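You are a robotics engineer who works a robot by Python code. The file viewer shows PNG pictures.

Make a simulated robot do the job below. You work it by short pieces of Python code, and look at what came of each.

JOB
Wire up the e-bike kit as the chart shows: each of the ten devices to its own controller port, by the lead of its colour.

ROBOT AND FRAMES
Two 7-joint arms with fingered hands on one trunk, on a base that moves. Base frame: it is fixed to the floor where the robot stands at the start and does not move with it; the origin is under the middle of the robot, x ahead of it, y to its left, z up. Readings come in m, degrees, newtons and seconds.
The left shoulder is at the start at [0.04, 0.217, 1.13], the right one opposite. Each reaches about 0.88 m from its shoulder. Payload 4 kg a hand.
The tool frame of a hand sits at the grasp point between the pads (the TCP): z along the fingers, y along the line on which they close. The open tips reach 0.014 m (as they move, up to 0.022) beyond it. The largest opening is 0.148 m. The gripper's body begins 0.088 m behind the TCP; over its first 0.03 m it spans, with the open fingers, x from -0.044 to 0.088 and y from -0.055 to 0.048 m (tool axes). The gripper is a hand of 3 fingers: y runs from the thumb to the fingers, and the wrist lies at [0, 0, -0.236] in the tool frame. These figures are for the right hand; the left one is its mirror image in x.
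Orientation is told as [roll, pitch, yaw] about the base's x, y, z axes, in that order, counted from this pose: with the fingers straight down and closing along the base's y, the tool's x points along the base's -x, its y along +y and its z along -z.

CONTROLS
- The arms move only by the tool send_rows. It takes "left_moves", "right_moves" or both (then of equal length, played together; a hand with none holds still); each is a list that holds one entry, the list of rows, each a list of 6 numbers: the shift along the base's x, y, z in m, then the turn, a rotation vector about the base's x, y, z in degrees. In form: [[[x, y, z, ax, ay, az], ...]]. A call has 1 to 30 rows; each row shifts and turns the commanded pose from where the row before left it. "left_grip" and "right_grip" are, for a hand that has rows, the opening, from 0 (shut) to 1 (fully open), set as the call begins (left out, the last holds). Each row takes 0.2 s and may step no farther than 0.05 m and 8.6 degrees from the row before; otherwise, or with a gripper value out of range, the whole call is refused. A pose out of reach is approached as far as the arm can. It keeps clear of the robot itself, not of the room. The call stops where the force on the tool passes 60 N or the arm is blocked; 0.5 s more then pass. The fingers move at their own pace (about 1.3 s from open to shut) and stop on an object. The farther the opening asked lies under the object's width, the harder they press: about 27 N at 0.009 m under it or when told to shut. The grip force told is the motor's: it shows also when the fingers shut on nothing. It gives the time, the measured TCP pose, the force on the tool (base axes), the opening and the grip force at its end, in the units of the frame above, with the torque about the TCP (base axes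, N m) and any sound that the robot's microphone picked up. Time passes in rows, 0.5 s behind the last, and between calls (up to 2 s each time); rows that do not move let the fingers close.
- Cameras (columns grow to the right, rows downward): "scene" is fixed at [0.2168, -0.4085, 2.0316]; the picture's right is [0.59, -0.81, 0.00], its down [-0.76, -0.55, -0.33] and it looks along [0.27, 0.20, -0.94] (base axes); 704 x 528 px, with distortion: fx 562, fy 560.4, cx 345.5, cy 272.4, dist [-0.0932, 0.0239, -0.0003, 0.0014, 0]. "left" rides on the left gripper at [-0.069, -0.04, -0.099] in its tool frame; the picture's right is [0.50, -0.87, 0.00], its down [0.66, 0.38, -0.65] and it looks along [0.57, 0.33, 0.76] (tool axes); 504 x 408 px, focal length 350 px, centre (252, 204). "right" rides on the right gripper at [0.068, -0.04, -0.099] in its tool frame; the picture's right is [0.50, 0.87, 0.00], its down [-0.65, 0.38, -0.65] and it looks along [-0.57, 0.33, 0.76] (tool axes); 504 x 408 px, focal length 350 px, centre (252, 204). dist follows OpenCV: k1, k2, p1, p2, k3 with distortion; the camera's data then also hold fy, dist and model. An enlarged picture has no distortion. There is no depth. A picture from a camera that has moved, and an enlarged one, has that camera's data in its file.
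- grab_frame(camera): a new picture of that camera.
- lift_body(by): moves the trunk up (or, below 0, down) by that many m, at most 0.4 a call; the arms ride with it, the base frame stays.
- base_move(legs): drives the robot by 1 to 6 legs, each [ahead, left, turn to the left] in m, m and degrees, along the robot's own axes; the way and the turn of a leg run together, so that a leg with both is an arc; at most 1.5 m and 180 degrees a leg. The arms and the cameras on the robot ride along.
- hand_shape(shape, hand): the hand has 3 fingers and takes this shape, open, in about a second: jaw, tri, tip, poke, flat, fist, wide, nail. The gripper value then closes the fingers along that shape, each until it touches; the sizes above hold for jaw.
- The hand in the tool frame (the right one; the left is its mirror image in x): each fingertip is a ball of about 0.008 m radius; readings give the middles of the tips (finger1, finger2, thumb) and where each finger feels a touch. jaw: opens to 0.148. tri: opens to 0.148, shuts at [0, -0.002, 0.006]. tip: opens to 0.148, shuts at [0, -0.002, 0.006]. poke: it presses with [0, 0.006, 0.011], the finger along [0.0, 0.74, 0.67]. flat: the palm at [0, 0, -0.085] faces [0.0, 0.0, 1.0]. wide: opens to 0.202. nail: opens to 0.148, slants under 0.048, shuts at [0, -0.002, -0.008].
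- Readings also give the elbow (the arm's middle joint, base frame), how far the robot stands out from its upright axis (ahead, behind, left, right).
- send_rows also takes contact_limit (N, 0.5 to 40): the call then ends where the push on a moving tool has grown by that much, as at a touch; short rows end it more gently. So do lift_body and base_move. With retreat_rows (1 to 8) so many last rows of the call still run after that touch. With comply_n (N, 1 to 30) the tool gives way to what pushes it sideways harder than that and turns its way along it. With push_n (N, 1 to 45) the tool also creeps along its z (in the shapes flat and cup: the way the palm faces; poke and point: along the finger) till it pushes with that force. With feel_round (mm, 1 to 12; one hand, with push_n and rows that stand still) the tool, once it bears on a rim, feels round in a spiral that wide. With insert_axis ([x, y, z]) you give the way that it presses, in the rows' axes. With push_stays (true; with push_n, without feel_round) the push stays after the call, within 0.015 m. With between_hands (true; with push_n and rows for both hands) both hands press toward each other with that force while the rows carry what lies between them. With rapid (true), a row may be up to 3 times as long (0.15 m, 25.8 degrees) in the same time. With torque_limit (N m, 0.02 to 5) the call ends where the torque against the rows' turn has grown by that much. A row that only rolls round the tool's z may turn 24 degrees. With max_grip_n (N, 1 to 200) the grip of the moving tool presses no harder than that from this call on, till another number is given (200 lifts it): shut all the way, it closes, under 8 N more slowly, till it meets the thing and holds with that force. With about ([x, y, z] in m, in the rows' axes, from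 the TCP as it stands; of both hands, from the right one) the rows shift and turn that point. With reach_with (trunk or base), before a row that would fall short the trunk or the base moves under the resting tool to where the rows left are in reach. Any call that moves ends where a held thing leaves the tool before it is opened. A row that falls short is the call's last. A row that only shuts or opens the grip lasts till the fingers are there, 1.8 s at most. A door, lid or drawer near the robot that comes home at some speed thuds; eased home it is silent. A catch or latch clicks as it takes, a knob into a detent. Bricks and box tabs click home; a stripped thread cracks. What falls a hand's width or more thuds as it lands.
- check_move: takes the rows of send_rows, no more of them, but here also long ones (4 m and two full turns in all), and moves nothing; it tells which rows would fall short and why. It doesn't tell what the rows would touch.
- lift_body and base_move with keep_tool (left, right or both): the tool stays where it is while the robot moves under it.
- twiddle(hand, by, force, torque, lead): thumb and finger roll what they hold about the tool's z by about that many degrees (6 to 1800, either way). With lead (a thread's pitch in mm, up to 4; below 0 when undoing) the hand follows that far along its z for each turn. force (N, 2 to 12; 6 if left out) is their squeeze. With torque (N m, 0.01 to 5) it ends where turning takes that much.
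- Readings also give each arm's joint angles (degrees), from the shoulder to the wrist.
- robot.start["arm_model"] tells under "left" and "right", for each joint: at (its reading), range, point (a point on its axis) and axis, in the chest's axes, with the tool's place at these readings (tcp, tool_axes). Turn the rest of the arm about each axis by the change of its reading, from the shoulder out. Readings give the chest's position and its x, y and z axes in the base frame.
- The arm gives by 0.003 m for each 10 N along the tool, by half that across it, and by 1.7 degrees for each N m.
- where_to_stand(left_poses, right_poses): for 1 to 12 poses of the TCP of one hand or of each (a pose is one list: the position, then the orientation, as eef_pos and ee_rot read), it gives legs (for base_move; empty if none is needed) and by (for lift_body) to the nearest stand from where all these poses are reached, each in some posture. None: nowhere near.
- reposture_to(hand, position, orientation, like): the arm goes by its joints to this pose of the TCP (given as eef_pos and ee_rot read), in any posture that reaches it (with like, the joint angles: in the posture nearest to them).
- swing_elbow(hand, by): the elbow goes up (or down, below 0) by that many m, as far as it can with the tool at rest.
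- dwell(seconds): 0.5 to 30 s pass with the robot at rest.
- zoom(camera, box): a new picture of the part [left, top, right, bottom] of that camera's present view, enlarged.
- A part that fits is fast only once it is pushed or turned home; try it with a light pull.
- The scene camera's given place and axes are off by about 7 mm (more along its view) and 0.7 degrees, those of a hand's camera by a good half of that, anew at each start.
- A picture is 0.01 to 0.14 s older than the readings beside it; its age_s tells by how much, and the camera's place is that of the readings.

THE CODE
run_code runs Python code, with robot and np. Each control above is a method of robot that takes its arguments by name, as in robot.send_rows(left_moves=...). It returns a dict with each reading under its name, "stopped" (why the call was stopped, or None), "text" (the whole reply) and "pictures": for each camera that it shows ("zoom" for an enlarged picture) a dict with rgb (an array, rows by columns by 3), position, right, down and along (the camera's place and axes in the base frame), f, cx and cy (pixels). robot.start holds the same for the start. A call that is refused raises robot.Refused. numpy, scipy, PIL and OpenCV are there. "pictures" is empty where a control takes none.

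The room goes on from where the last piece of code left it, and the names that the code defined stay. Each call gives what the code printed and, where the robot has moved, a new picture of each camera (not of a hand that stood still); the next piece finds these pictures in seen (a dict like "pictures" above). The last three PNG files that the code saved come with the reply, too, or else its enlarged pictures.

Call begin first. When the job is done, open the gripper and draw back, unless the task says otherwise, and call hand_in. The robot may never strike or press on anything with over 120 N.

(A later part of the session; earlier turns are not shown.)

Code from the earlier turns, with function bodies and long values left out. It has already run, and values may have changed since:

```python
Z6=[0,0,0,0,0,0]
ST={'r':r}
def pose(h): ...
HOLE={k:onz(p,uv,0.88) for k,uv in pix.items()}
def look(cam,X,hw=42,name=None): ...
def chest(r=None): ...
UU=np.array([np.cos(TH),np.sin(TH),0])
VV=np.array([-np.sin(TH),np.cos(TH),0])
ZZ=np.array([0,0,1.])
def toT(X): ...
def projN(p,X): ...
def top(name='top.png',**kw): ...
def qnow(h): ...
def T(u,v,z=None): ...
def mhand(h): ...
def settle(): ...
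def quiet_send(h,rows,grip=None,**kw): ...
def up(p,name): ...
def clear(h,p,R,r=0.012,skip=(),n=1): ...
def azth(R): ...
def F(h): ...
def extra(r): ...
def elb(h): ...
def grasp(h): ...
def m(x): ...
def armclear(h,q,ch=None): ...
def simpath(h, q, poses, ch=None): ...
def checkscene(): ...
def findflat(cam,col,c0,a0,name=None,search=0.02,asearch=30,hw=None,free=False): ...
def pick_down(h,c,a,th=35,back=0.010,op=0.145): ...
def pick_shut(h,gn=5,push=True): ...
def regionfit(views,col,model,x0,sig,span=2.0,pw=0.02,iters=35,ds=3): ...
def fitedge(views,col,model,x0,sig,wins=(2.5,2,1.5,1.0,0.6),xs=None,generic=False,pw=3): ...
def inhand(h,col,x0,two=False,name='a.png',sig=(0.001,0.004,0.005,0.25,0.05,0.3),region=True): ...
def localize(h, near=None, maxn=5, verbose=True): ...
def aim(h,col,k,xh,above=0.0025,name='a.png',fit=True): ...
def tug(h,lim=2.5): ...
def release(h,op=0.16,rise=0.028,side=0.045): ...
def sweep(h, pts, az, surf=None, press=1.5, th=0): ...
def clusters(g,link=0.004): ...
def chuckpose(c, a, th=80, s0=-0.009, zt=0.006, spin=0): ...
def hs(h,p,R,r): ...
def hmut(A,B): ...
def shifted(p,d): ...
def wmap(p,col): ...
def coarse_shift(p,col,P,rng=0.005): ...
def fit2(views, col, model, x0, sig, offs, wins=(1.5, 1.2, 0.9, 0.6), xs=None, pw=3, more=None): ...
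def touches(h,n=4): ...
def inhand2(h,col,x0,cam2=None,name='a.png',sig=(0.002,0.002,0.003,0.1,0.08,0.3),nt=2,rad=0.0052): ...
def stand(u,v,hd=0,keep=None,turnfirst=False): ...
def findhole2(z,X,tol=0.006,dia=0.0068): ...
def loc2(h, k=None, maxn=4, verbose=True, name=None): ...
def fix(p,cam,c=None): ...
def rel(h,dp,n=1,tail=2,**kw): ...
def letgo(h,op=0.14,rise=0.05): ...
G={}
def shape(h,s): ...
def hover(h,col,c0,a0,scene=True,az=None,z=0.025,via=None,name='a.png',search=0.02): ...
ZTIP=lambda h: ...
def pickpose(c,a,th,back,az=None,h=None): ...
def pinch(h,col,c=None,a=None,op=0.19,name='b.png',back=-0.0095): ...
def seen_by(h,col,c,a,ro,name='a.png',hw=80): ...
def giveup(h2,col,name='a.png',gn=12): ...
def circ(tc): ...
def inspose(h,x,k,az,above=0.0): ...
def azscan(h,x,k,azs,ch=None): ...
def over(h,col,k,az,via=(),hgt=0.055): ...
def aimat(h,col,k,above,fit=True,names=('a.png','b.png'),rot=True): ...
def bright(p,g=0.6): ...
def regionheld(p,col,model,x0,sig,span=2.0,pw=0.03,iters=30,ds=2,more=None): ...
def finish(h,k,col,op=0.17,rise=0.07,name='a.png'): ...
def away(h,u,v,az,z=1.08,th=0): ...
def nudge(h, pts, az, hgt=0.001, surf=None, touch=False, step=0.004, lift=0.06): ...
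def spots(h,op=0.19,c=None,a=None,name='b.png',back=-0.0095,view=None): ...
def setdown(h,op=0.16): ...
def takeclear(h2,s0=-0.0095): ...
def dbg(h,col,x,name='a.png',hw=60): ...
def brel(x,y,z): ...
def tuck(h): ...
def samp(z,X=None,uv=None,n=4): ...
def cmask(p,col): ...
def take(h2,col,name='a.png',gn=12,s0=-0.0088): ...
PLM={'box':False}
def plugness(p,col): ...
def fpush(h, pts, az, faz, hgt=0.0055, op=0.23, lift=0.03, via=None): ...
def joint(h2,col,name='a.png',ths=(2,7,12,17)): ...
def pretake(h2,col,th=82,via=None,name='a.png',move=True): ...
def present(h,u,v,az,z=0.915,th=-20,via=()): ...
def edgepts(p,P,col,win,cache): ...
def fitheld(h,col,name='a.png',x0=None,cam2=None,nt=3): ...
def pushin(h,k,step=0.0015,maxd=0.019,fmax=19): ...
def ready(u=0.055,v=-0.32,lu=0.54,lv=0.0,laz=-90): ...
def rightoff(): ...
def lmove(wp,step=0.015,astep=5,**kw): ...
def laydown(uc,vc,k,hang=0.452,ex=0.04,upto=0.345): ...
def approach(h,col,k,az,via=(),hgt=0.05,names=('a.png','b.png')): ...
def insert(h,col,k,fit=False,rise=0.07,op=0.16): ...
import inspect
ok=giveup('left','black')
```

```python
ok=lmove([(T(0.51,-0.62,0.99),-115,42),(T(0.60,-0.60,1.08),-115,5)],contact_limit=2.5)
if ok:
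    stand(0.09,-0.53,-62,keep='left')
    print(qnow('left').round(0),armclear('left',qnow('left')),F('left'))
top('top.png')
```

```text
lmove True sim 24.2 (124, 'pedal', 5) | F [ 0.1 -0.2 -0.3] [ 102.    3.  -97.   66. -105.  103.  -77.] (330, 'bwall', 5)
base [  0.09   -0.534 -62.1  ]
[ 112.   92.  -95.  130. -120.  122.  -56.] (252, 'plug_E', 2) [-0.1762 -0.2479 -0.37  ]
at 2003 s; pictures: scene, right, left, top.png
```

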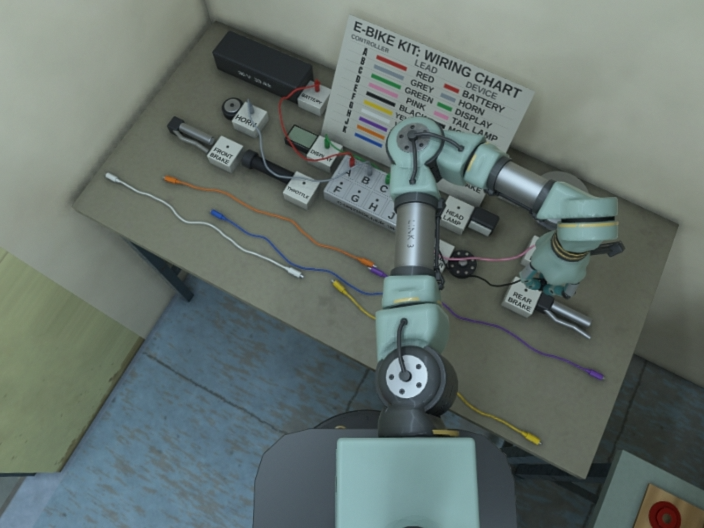

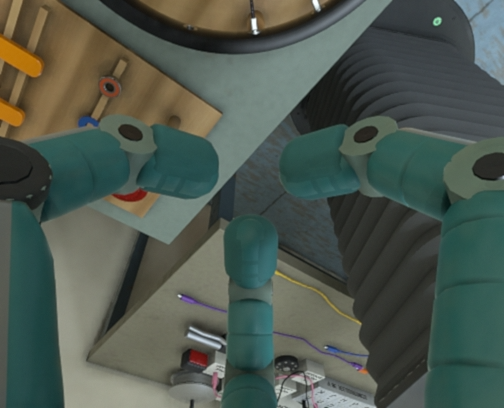

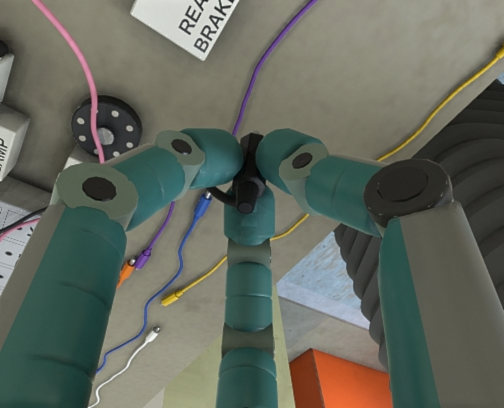

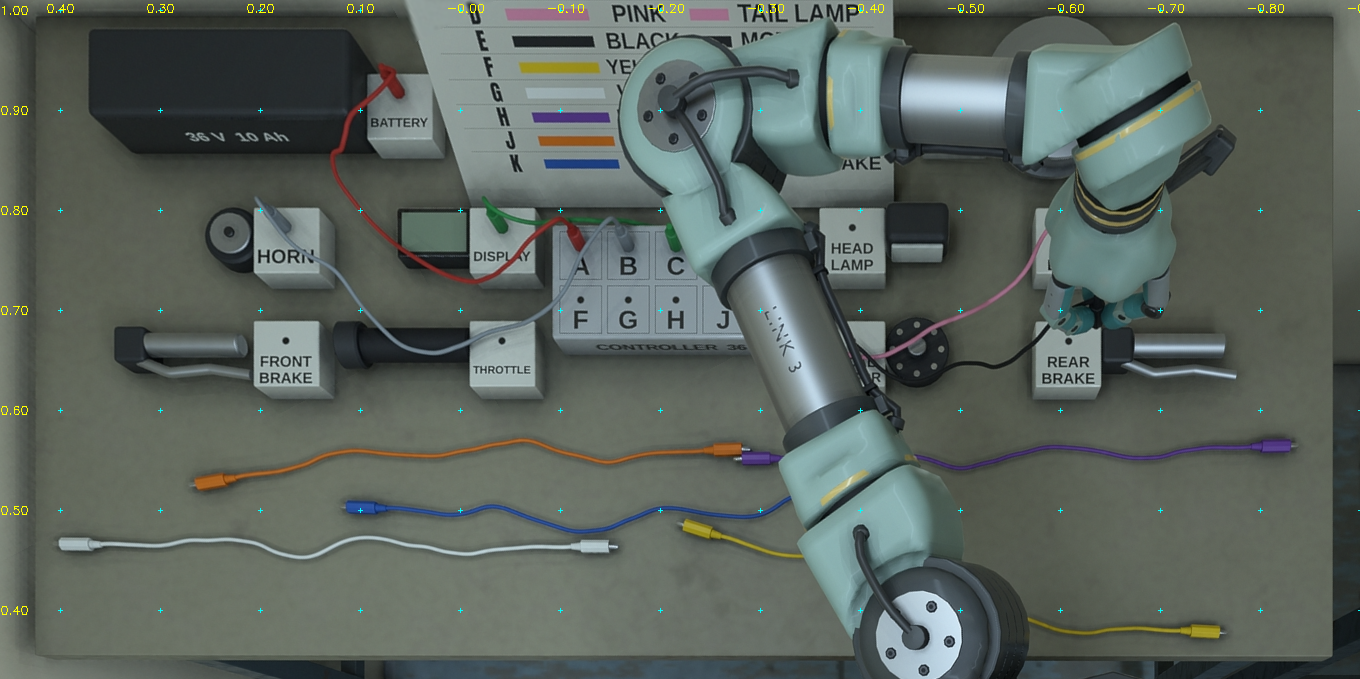

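```python
ok=lmove([(T(0.72,-0.67,1.06),-125,0),(T(0.76,-0.62,1.02),-140,0),(T(0.82,-0.54,1.02),-155,0)],contact_limit=1.5)
if ok:
    ok=approach('left','black','motor',-158); print(ok,ST['good'],G['xh'])
```

```text
lmove True sim 17.1 (115, 'bwall', 5) | F [-0.1 -0.1 -0.4] [ 102.   90.  -99.   84. -127.  113. -135.] (117, 'bwall', 5)
(np.float64(23.3), array([ 110.6783,   86.6314, -120.6005,   66.8774, -117.2253,   93.2506, -143.5172]), (62, 'bwall', 5))
arm (65, 'bwall', 5) [  94.   88. -100.   68. -122.   97. -145.]
loc [-1.8  1.1  1. ] [('motor', [-1.6, 1.5], 6.7, 60), ('head', [-3.3, 3.1], 6.7, 60)]
tip-hole [-2.2  3.2 49.9] lean [0.  0.2]
c(mm) [ 0.3 -0.3 14.4] th 87.0 side 1.6 roll -2 tip [ 1.  -1.6 37.9] err 0.05 [47] good 51 grip at -8.4
True 51 [ 0.0003 -0.0003  0.0144  1.5178  0.0284 -0.0308]
at 2024 s; pictures: scene, left, b.png, a.png
```

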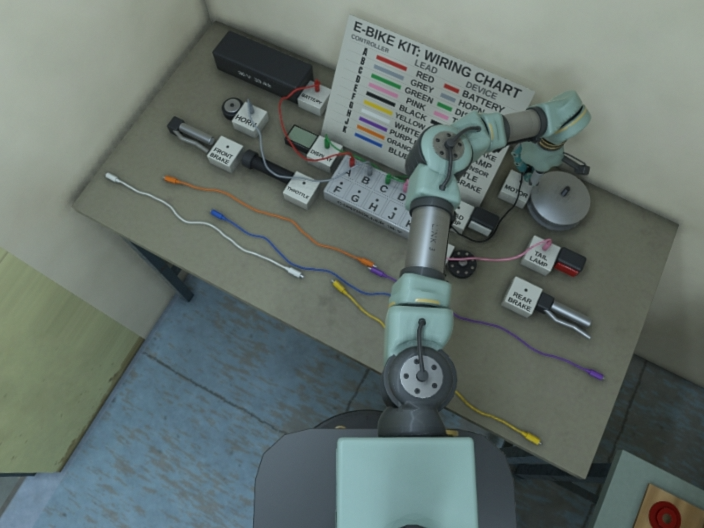

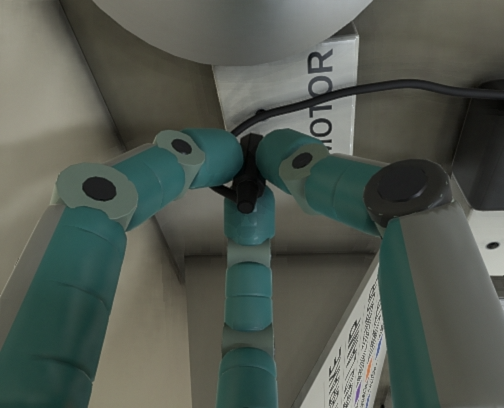

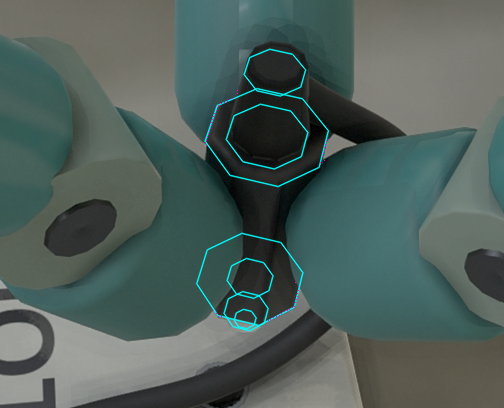

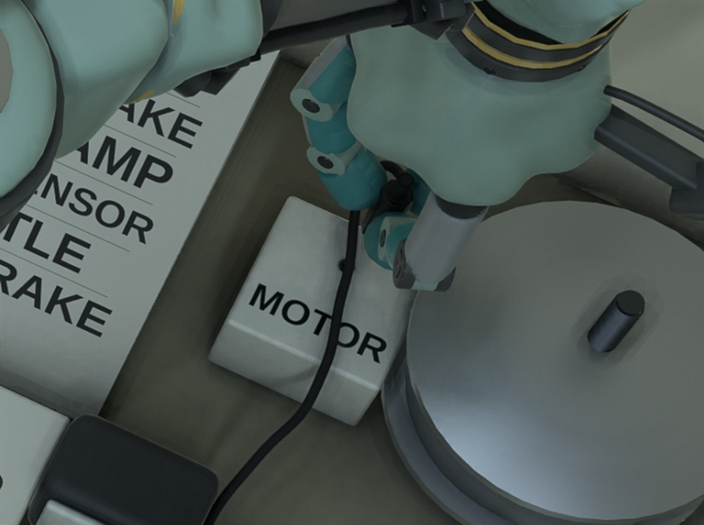

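```python
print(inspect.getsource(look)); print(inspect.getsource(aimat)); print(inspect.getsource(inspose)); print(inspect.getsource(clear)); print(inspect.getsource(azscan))
up(look('left',HOLE['motor'],110),'b.png'); look('scene',HOLE['motor'],40,'a.png')
print(toT(pose('left')[0]), toT(HOLE['motor']))
```

```text
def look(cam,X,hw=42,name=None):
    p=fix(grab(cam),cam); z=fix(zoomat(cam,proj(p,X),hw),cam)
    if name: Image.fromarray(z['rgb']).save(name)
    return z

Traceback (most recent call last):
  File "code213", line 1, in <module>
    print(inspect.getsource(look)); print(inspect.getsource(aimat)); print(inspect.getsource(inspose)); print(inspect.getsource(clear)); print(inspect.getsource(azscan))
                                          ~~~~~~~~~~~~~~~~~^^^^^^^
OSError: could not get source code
at 2024 s; pictures: none, as the robot has not moved
```

```python
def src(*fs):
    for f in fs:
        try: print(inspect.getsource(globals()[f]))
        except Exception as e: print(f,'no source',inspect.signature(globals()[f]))
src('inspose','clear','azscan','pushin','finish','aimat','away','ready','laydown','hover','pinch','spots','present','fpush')
up(look('left',HOLE['motor'],110),'b.png'); look('scene',HOLE['motor'],40,'a.png')
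print(toT(pose('left')[0]), toT(HOLE['motor']))
```

```text
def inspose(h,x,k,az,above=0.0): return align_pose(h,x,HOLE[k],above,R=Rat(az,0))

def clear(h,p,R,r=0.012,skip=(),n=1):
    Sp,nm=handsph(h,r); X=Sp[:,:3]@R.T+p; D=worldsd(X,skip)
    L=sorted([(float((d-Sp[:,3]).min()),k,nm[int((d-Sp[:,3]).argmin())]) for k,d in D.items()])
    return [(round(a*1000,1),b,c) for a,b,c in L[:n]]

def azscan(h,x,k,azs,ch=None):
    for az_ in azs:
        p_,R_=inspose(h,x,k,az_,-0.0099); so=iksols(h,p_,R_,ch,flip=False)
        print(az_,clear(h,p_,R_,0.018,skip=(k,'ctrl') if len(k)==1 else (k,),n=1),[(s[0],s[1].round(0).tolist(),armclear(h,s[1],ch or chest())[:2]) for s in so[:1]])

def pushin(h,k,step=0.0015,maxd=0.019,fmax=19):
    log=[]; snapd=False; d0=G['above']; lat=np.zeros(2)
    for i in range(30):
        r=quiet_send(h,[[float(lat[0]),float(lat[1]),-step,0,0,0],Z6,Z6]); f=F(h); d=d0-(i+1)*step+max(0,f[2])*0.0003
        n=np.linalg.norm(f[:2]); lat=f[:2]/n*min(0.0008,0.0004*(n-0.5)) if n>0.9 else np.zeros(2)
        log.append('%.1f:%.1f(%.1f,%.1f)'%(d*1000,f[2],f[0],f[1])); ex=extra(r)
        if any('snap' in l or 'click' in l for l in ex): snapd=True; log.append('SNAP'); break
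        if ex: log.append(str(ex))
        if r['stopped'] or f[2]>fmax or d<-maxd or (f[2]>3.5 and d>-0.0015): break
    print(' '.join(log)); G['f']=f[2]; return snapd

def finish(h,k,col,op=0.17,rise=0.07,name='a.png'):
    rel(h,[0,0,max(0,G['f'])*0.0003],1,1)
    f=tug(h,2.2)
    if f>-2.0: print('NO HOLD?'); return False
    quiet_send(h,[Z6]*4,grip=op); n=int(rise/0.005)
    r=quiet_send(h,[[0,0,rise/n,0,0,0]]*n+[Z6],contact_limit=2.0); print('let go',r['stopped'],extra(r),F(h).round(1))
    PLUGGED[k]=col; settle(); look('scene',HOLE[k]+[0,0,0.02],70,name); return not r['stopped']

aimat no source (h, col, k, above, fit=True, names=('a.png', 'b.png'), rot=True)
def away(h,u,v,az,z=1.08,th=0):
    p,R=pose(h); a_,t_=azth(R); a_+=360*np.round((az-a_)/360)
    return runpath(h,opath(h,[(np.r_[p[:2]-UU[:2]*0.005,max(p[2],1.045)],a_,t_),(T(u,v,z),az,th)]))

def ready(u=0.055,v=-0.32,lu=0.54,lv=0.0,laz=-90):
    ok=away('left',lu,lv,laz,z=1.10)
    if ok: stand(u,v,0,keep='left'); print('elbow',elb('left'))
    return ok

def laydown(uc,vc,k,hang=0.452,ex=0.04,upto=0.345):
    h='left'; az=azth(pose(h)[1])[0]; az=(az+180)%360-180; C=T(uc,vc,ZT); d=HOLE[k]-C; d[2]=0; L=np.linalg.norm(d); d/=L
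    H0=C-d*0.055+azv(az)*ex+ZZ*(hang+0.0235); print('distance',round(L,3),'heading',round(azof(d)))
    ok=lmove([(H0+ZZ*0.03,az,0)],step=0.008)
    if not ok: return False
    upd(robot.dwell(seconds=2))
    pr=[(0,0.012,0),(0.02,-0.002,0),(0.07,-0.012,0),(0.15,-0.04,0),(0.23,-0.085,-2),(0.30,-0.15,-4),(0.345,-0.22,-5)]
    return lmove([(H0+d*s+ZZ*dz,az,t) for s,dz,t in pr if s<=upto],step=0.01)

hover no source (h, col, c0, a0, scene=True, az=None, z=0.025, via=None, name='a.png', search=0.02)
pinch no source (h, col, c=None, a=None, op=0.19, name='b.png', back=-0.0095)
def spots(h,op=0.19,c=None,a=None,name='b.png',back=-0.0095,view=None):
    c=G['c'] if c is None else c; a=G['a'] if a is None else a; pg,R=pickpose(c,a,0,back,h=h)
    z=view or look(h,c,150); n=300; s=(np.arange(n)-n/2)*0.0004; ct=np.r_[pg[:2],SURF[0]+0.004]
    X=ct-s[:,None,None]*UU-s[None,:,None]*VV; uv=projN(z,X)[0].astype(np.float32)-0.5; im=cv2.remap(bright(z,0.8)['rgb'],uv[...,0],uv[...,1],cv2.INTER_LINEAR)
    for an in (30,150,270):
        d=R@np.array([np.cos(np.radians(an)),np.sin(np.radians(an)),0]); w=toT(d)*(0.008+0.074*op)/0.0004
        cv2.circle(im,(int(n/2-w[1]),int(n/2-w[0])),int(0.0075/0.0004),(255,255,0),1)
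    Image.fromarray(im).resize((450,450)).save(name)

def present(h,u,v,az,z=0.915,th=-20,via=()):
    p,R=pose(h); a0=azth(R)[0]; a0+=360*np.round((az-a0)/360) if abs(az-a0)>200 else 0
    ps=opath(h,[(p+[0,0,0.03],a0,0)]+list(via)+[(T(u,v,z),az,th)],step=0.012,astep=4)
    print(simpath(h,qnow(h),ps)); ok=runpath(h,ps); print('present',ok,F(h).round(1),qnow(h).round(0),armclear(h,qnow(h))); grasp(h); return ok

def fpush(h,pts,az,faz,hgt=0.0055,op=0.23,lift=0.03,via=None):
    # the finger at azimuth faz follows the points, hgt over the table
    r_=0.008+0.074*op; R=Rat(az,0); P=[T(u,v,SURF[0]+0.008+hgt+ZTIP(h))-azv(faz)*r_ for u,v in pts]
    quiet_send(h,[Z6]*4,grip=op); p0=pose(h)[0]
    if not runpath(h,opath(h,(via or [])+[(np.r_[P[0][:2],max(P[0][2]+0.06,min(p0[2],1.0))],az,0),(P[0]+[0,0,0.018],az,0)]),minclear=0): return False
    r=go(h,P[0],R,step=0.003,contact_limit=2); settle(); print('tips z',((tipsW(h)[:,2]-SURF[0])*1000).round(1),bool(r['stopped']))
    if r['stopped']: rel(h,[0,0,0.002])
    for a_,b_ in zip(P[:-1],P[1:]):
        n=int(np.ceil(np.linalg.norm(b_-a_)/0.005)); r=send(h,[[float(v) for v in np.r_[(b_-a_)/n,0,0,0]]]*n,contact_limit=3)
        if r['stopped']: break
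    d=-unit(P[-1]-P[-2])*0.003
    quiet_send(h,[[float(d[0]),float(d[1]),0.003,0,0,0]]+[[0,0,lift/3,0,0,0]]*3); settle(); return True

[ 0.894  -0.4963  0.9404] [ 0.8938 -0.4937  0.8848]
at 2024 s; pictures: b.png, a.png
```

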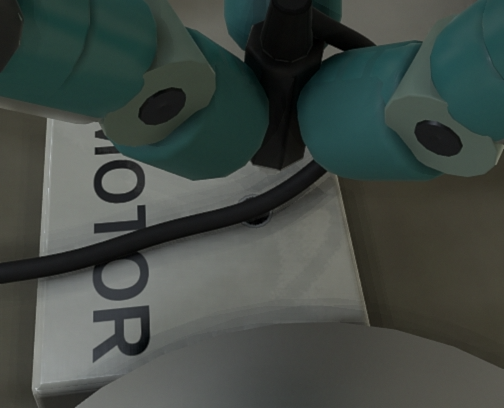

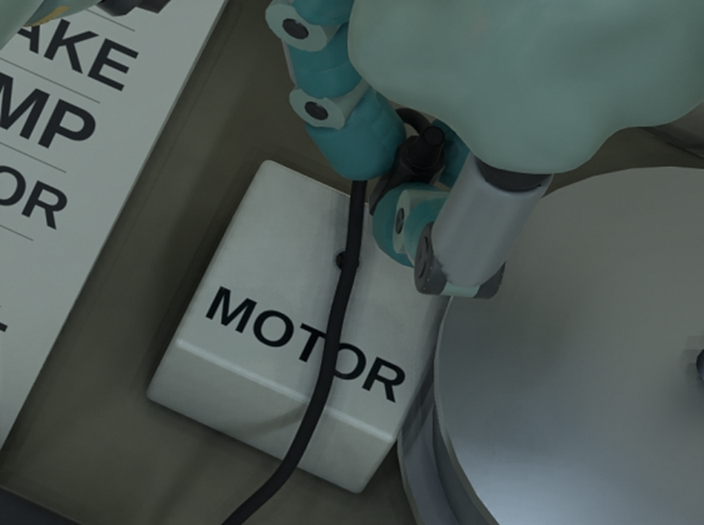

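```python
p,R=pose('left')
for dv,dz in [(0,0),(0,0.04),(0.02,0.04),(0.025,0.0),(0.025,-0.016),(0.012,-0.016),(-0.008,-0.016),(-0.01,-0.0185)]:
    P=p+VV*dv+ZZ*dz
    sm=simpath('left',qnow('left'),[(p+(P-p)*s,R) for s in (0.25,0.5,0.75,1)])
    print(dv,dz,clear('left',P,R,0.012,skip=('motor',),n=2),sm[0],sm[2])
```

```text
0 0 [(9.6, 'chart', 'f1_2'), (23.1, 'motor_c', 'th_0')] 27.5 (55, 'chart', 5)
0 0.04 [(8.0, 'chart', 'f1_2'), (57.1, 'motor_c', 'th_0')] 24.6 (61, 'chart', 5)
0.02 0.04 [(-8.5, 'chart', 'f1_2'), (63.7, 'bwall', 'f2_2')] 24.5 (58, 'chart', 5)
0.025 0.0 [(-14.2, 'chart', 'f1_2.5'), (44.1, 'motor_c', 'f2_0')] 27.9 (44, 'chart', 5)
0.025 -0.016 [(-8.3, 'chart', 'f1_2.5'), (36.3, 'motor_c', 'f2_1')] 26.6 (36, 'chart', 5)
0.012 -0.016 [(-0.7, 'chart', 'f1_2.5'), (25.1, 'motor_c', 'f2_0.5')] 26.4 (42, 'chart', 5)
-0.008 -0.016 [(7.7, 'motor_c', 'th_0'), (18.9, 'chart', 'f1_2.5')] 26.4 (53, 'chart', 5)
-0.01 -0.0185 [(5.1, 'motor_c', 'th_0'), (21.1, 'chart', 'f1_2.5')] 26.2 (53, 'chart', 5)
at 2024 s; pictures: none, as the robot has not moved
```

```python
zl=look('left',HOLE['motor'],110); zs=look('scene',HOLE['motor'],40)
H_,W_=zl['rgb'].shape[:2]
def rayof(z,uv):
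    d=np.array(z['along'])+np.array(z['right'])*(uv[0]-z['cx'])/z['f']+np.array(z['down'])*(uv[1]-z['cy'])/z['f']; return np.array(z['position']),d/np.linalg.norm(d)
def tri2(zA,ptsA,zB,ptsB,z0=0.85,z1=1.0):
    B=np.array(ptsB,float); Bd=np.vstack([np.linspace(a,b,40) for a,b in zip(B[:-1],B[1:])]); out=[]
    for uv in ptsA:
        o,d=rayof(zA,uv); zz=np.linspace(z0,z1,600); X=o+((zz-o[2])/d[2])[:,None]*d
        q=projN(zB,X)[0]; D=np.linalg.norm(q[:,None]-Bd[None],axis=2).min(1); i=D.argmin(); out.append((X[i],D[i]))
    return out
pl=[(W_-x,H_-y) for x,y in [(325,168),(290,192),(255,205),(200,222),(130,243),(60,265),(0,273)]]
for X,e in tri2(zl,pl,zs,[(360,185),(354,240),(345,280),(332,350),(318,410),(290,465),(230,520)]): print((toT(X-HOLE['motor'])*1000).round(1),round(e,1))
print(W_-projN(zl,HOLE['motor'][None])[0][0][0],H_-projN(zl,HOLE['motor'][None])[0][0][1],projN(zs,HOLE['motor'][None])[0])
for du,dv,dz in [(0.004,-0.009,-0.0185),(-0.006,0.006,-0.0185),(-0.012,0.006,-0.0185),(-0.015,0.003,-0.0185),(0,0.008,-0.0185),(0,0,-0.0185),(0,0,-0.03)]:
    P=p+UU*du+VV*dv+ZZ*dz
    print(du,dv,dz,clear('left',P,R,0.012,skip=('motor',),n=2))
```

```text
[15.9  4.7  4.5] 0.5
[8.2 1.5 1.3] 0.4
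[ 0.5 -0.3  0.3] 0.4
[-11.2  -2.9  -0.2] 0.6
[-25.4  -6.2  -0.2] 0.5
[-38.9  -9.1  -1. ] 0.6
[-50.   -9.9  -0.5] 0.4
252.1829440693449 204.4555423137853 [[347.3136 261.6717]]
0.004 -0.009 -0.0185 [(5.7, 'motor_c', 'th_0.5'), (20.8, 'chart', 'f1_2.5')]
-0.006 0.006 -0.0185 [(4.8, 'chart', 'f1_2.5'), (17.4, 'motor_c', 'f2_0.5')]
-0.012 0.006 -0.0185 [(3.7, 'chart', 'f1_2'), (16.4, 'motor_c', 'f2_0.5')]
-0.015 0.003 -0.0185 [(5.4, 'chart', 'f1_2'), (13.6, 'motor_c', 'f2_0.5')]
0 0.008 -0.0185 [(3.5, 'chart', 'f1_2.5'), (20.5, 'motor_c', 'f2_0.5')]
0 0 -0.0185 [(11.2, 'chart', 'f1_2.5'), (13.4, 'motor_c', 'th_0.5')]
0 0 -0.03 [(9.1, 'motor_c', 'f2_1'), (13.0, 'chart', 'f1_2.5')]
at 2024 s; pictures: 2853_zoom.png, 2855_zoom.png
```

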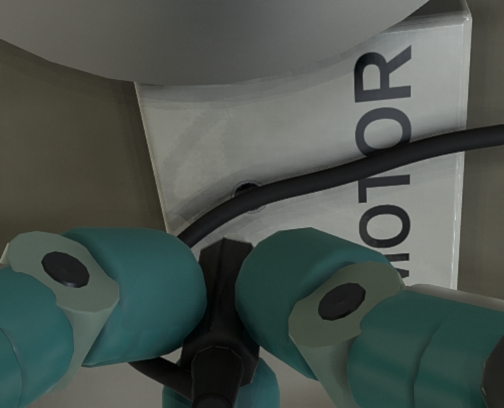

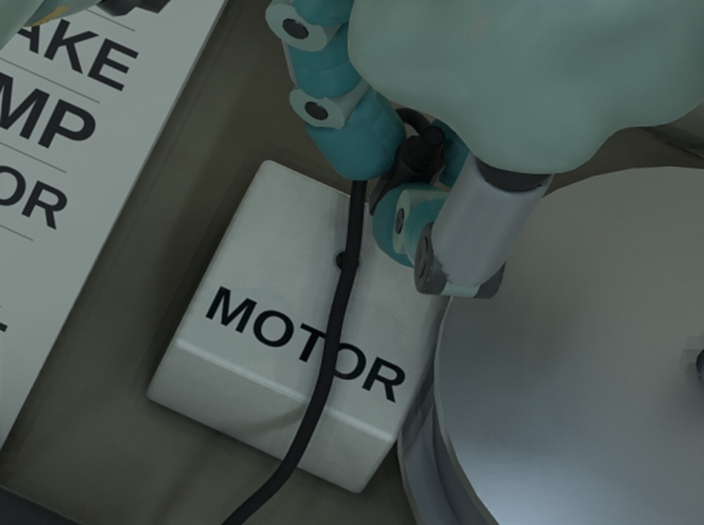

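```python
def tipnow(h='left'):
    c,a=mhand(h)(G['xh'])[:2]; return c+a*0.0235,a
t,a=tipnow(); print((toT(t-HOLE['motor'])*1000).round(1),a)
p,R=pose('left'); P0=p.copy(); R0=R.copy()
rel('left',UU*0.002-VV*0.0085-ZZ*0.008,3,contact_limit=1.5)
r=quiet_send('left',[[0,0,-0.0015,0,0,0]]*9,contact_limit=1.0); settle(); print(r['stopped'],F('left').round(1))
t,a=tipnow(); print((toT(t-HOLE['motor'])*1000).round(1),a)
up(look('left',HOLE['motor'],110),'b.png'); look('scene',HOLE['motor'],40,'a.png')
```

```text
[ 2.  -1.7 17.7] [ 0.0314  0.0246 -0.9992]
None [-0.4 -0.1  0.6]
[  7.5 -10.7  -3.9] [ 0.1282  0.0115 -0.9917]
at 2028 s; pictures: scene, left, b.png, a.png
```

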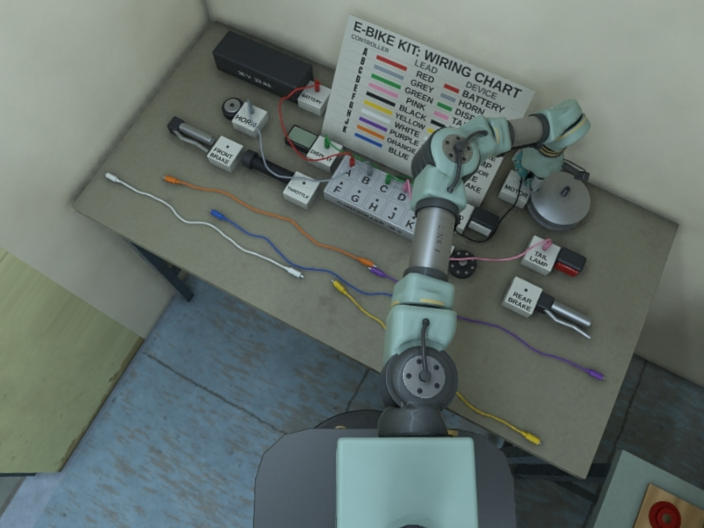

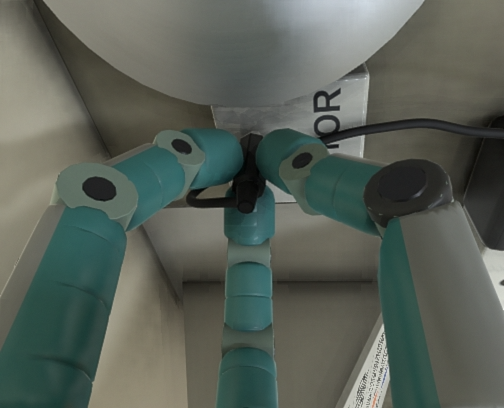

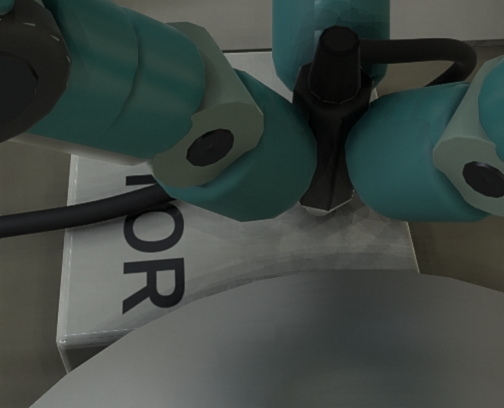

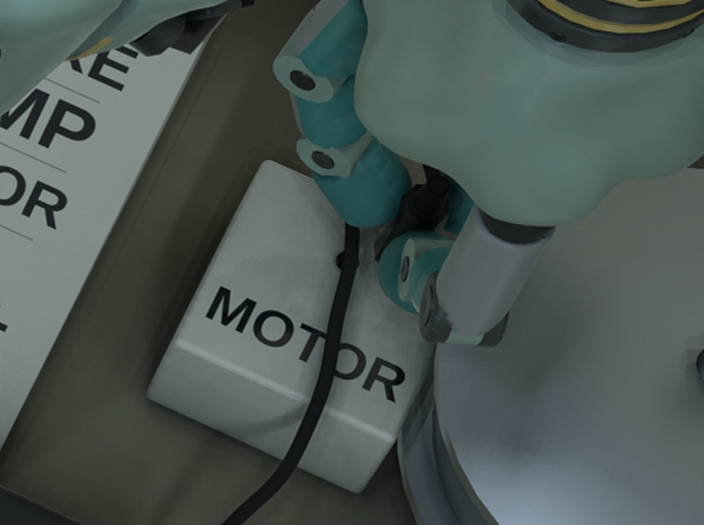

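```python
print(r['text'][:1500]); print(qnow('left').round(1)); grasp('left'); p,R=pose('left'); print(toT(p-P0)*1000,azth(R),azth(R0))
print([j['range'] for j in robot.start['arm_model']['left']['joints']] if 'joints' in robot.start['arm_model']['left'] else robot.start['arm_model']['left'])
print(chest(), elb('left'))
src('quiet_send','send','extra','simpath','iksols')
```

```text
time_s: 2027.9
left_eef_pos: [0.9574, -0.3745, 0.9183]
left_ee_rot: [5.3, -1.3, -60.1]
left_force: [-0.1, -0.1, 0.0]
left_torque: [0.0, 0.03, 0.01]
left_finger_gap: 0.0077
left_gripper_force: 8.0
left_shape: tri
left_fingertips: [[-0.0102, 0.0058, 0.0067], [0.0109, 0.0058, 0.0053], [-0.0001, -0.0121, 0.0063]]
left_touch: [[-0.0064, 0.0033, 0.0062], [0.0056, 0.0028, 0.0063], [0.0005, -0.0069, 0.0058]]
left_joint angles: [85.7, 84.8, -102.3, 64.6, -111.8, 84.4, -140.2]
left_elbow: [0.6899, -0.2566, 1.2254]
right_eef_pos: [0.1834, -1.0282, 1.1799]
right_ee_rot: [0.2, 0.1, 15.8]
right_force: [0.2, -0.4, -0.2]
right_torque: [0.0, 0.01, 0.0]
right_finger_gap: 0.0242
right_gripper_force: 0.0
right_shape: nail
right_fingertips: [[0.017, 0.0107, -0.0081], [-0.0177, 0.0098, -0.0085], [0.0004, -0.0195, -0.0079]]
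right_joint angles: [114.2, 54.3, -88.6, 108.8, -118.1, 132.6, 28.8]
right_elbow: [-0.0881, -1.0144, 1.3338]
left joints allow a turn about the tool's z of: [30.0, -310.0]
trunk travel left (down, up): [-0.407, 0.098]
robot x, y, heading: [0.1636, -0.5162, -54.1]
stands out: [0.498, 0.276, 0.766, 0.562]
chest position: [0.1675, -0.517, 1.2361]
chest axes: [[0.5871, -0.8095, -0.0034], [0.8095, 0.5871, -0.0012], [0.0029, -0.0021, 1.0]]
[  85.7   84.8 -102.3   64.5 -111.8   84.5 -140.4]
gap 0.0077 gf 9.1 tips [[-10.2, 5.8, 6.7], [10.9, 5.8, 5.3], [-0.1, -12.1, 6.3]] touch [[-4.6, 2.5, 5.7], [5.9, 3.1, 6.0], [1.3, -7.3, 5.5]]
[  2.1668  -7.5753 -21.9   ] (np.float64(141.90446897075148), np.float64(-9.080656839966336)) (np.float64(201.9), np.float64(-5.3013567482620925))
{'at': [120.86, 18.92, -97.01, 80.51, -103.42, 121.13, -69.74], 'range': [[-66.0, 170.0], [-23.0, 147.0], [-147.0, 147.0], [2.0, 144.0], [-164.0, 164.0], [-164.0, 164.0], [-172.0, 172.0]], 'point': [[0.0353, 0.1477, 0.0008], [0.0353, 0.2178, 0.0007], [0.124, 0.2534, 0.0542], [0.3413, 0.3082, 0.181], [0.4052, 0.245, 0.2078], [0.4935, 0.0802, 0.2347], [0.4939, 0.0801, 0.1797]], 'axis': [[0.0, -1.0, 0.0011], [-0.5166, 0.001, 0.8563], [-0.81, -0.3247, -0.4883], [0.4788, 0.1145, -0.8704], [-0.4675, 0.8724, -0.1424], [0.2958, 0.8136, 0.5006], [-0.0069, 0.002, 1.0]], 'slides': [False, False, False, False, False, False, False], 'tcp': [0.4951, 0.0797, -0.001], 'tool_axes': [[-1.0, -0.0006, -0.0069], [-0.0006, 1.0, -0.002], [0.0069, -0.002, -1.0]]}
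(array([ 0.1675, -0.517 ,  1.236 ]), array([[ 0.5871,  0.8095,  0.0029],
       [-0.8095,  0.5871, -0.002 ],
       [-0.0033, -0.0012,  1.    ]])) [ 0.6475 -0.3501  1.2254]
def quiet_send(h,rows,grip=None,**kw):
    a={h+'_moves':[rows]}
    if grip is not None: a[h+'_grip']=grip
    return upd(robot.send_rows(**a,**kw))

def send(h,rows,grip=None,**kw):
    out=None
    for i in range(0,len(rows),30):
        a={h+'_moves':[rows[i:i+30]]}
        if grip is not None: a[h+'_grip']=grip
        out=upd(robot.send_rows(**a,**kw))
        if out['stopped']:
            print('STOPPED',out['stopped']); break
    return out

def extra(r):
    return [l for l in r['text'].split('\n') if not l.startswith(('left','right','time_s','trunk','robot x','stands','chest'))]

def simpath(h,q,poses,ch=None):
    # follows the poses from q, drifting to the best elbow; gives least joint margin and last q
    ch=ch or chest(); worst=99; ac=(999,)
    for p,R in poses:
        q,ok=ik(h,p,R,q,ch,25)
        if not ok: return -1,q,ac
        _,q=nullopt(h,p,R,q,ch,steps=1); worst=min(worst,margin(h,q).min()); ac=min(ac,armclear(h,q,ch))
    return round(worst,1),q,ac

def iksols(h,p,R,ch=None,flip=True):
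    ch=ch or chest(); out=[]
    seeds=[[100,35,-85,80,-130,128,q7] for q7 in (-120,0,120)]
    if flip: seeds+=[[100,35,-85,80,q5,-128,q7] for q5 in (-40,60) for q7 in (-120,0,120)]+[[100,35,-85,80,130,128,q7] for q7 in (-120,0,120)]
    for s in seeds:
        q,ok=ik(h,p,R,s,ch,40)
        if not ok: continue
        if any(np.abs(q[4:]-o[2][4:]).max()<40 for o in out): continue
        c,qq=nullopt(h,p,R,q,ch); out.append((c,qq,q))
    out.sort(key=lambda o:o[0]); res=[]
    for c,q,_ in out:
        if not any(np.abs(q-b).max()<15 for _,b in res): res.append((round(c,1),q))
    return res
at 2028 s; pictures: none, as the robot has not moved
```

```python
from scipy.spatial.transform import Rotation as Rot
print(Rot.from_matrix(R@R0.T).as_rotvec(degrees=True)); print(R0,R)
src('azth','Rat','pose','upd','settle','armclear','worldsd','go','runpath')
look('scene',T(0.88,-0.45,1.12),120,'a.png')
```

```text
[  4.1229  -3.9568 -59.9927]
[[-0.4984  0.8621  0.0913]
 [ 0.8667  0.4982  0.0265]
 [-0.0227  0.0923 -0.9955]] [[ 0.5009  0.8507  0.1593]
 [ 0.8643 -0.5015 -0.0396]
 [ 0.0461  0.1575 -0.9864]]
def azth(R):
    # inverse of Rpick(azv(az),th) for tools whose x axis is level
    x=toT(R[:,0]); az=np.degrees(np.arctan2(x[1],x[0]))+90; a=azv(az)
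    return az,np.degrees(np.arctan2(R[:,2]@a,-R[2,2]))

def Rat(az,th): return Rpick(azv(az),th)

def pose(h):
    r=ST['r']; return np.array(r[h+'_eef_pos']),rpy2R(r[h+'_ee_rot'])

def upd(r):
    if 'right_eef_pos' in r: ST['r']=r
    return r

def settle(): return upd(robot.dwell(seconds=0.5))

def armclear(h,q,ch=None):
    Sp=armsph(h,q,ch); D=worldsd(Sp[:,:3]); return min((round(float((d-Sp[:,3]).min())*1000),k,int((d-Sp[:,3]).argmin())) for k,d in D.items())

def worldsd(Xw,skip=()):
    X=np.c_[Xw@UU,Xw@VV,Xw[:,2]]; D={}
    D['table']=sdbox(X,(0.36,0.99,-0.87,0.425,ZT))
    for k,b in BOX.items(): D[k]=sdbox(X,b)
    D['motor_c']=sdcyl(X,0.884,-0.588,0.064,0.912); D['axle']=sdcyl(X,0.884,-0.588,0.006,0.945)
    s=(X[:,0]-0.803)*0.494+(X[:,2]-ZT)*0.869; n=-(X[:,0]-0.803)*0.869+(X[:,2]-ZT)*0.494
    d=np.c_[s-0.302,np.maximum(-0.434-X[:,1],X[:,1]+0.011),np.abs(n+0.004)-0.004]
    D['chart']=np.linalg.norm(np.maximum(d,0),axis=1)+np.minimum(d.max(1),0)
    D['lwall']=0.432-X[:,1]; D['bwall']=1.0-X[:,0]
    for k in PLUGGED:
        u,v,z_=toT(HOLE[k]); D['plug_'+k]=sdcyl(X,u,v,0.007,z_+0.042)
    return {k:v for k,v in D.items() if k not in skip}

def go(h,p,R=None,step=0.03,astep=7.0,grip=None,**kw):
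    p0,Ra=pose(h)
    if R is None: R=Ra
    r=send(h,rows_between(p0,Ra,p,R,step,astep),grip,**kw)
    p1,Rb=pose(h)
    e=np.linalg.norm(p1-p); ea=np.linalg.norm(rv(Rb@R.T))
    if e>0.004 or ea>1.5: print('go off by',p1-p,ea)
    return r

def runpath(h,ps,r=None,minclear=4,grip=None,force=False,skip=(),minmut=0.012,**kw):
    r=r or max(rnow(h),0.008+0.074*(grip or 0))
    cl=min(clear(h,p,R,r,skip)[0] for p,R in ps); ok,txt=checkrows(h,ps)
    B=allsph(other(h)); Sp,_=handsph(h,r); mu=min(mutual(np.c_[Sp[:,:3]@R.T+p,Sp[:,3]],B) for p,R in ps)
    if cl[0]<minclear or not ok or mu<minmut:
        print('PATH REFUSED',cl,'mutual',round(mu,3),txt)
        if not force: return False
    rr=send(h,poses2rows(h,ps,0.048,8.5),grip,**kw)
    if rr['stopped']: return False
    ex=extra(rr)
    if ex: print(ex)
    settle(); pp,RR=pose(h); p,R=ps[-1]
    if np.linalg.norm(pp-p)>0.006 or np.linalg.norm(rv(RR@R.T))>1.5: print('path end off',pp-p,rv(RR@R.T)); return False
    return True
at 2028 s; pictures: a.png
```

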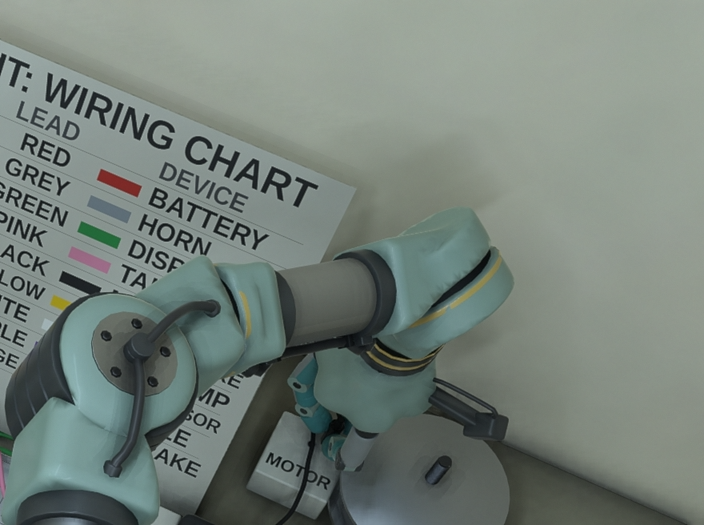

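```python
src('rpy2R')
import dis, types
def gnames(co):
    s={i.argval for i in dis.get_instructions(co) if i.opname in('LOAD_GLOBAL','LOAD_NAME')}
    for c_ in co.co_consts:
        if isinstance(c_,types.CodeType): s|=gnames(c_)
    return s
USED={}
for n_,f_ in list(globals().items()):
    if isinstance(f_,types.FunctionType) and f_.__globals__ is globals():
        for g_ in gnames(f_.__code__): USED.setdefault(g_,[]).append(n_)
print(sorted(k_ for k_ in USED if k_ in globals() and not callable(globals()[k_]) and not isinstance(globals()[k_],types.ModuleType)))
for n_ in ['R0','P0','t','a','p','R','H_','W_','zl','zs','pl','src','tri2','rayof','tipnow','Rot','X','e','r','P','sm']:
    if n_ in USED: print(n_,USED[n_])
```

```text
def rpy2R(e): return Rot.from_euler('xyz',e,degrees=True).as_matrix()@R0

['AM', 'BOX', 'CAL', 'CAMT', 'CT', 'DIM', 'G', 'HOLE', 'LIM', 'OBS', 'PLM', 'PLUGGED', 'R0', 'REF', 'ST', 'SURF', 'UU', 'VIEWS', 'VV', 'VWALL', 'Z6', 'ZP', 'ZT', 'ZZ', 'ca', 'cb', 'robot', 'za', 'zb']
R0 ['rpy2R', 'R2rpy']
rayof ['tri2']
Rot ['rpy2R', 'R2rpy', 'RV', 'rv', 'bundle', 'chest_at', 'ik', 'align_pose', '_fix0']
at 2028 s; pictures: none, as the robot has not moved
```

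```python
R0=np.diag([-1.0,1.0,-1.0])
PROT={k_:globals()[k_] for k_ in ['AM','BOX','CAL','CAMT','CT','DIM','G','HOLE','LIM','OBS','PLM','PLUGGED','R0','REF','ST','SURF','UU','VIEWS','VV','VWALL','Z6','ZP','ZT','ZZ','ca','cb','za','zb']}
settle(); p,R=pose('left'); print(azth(R),F('left'))
t,a=tipnow(); print((toT(t-HOLE['motor'])*1000).round(1),a)
PLM['box']=True
try: xh=fitheld('left','black','b.png',x0=G['xh'])
finally: PLM['box']=False
```

```text
(np.float64(201.9), np.float64(-5.3013567482620925)) [ 0.0554 -0.1088 -0.03  ]
[ 4.1 -9.3 -4.2] [ 0.0314  0.0246 -0.9992]
c(mm) [ 0.5 -0.1 14.6] th 86.7 side 1.7 roll 40 tip [ 1.2 -1.5 38. ] err 0.07 [54] good 55 grip at -8.4
at 2030 s; pictures: scene, b.png
```

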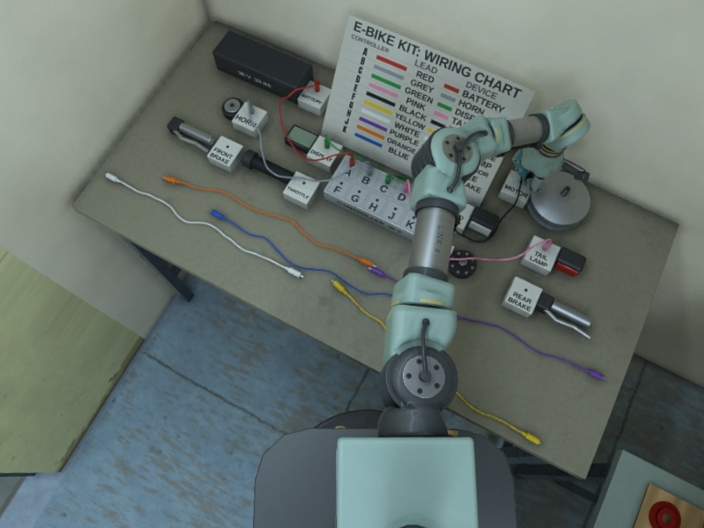

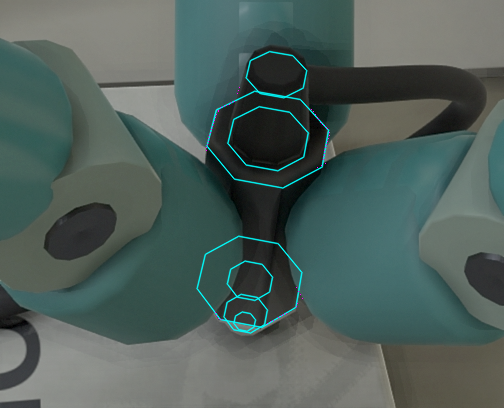

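```python
G['xh']=xh
print({k_:v_ for k_,v_ in G.items() if k_ not in('x1','c2','a2','c','a')})
for i in range(8):
    r=quiet_send('left',[[0,0,-0.0007,0,0,0],Z6,Z6]); f=F('left'); t,a=tipnow(); print((toT(t-HOLE['motor'])*1000).round(1),f.round(1))
    if f[2]>0.9: break
```

```text
{'q': (np.float64(28.26900848296394), 0.03804484261127553, 83), 'h1': 'right', 'ro2': np.float64(-6.557698967675721), 'th': 82, 'xh': array([ 0.0005, -0.0001,  0.0146,  1.5126,  0.0289,  0.6955]), 'dl': array([-0.0019,  0.0008,  0.001 ]), 'above': 0.003, 'f': np.float64(9.55), 'rel': ((array([ 0.5572, -0.0559,  0.9606]), array([[-0.9956,  0.0488, -0.0805],
       [ 0.0941,  0.5321, -0.8414],
       [ 0.0017, -0.8453, -0.5344]])), 34)}
[ 4.1 -9.1 -4.3] [-0.1  0.1  0. ]
[  4.3 -10.   -3.3] [-0.1 -0.1  1.5]
at 2032 s; pictures: scene
```

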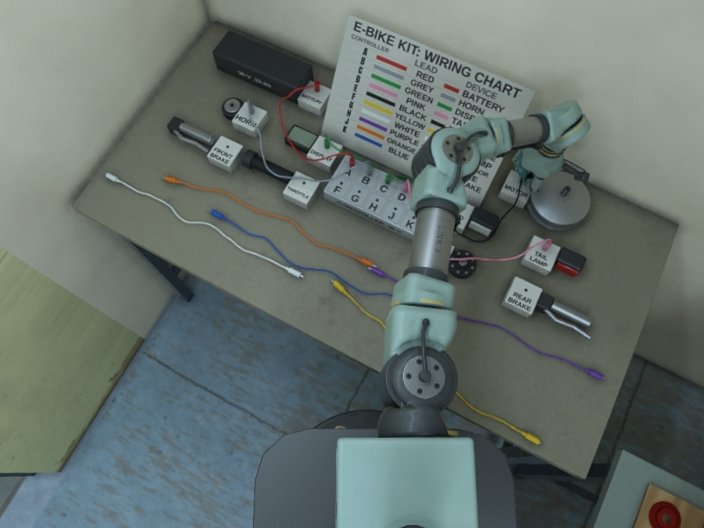

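```python
rel('left',[0,0,0.0013],1)
p,R=pose('left'); t,a=tipnow()
dd=VV*0.021-UU*0.004; RR=Rot.from_rotvec(UU*np.radians(7)).as_matrix()
for s in (0.5,0.75,1):
    Rs=Rot.from_rotvec(UU*np.radians(7*s)).as_matrix(); print(clear('left',t+dd*s+Rs@(p-t),Rs@R,0.012,skip=('motor',),n=2))
n=10
rows=[[float(x_) for x_ in np.r_[dd/n,UU*7/n]]]*n+[Z6]*2
r=quiet_send('left',rows,about=[float(x_) for x_ in t-p],contact_limit=1.5); print(r['stopped'],extra(r),F('left').round(1))
t2,a=tipnow(); print((toT(t2-HOLE['motor'])*1000).round(1))
up(look('left',HOLE['motor'],110),'b.png'); look('scene',HOLE['motor'],40,'a.png')
```

```text
[(11.9, 'motor_c', 'th_0.5'), (15.5, 'chart', 'f1_2.5')]
[(13.2, 'chart', 'f1_2.5'), (14.8, 'motor_c', 'f2_0.5')]
[(11.0, 'chart', 'f1_2.5'), (17.3, 'motor_c', 'f2_1')]
stopped in row 8 (left hand): the force on the tool changed by as much as was asked; the commanded pose now lies on the row's line, as far along as the tool got ["stopped in row 8 (left hand): the force on the tool changed by as much as was asked; the commanded pose now lies on the row's line, as far along as the tool got"] [-0.5 -0.2  2.3]
[ 2.2  1.9 -1.8]
at 2035 s; pictures: scene, left, b.png, a.png
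```

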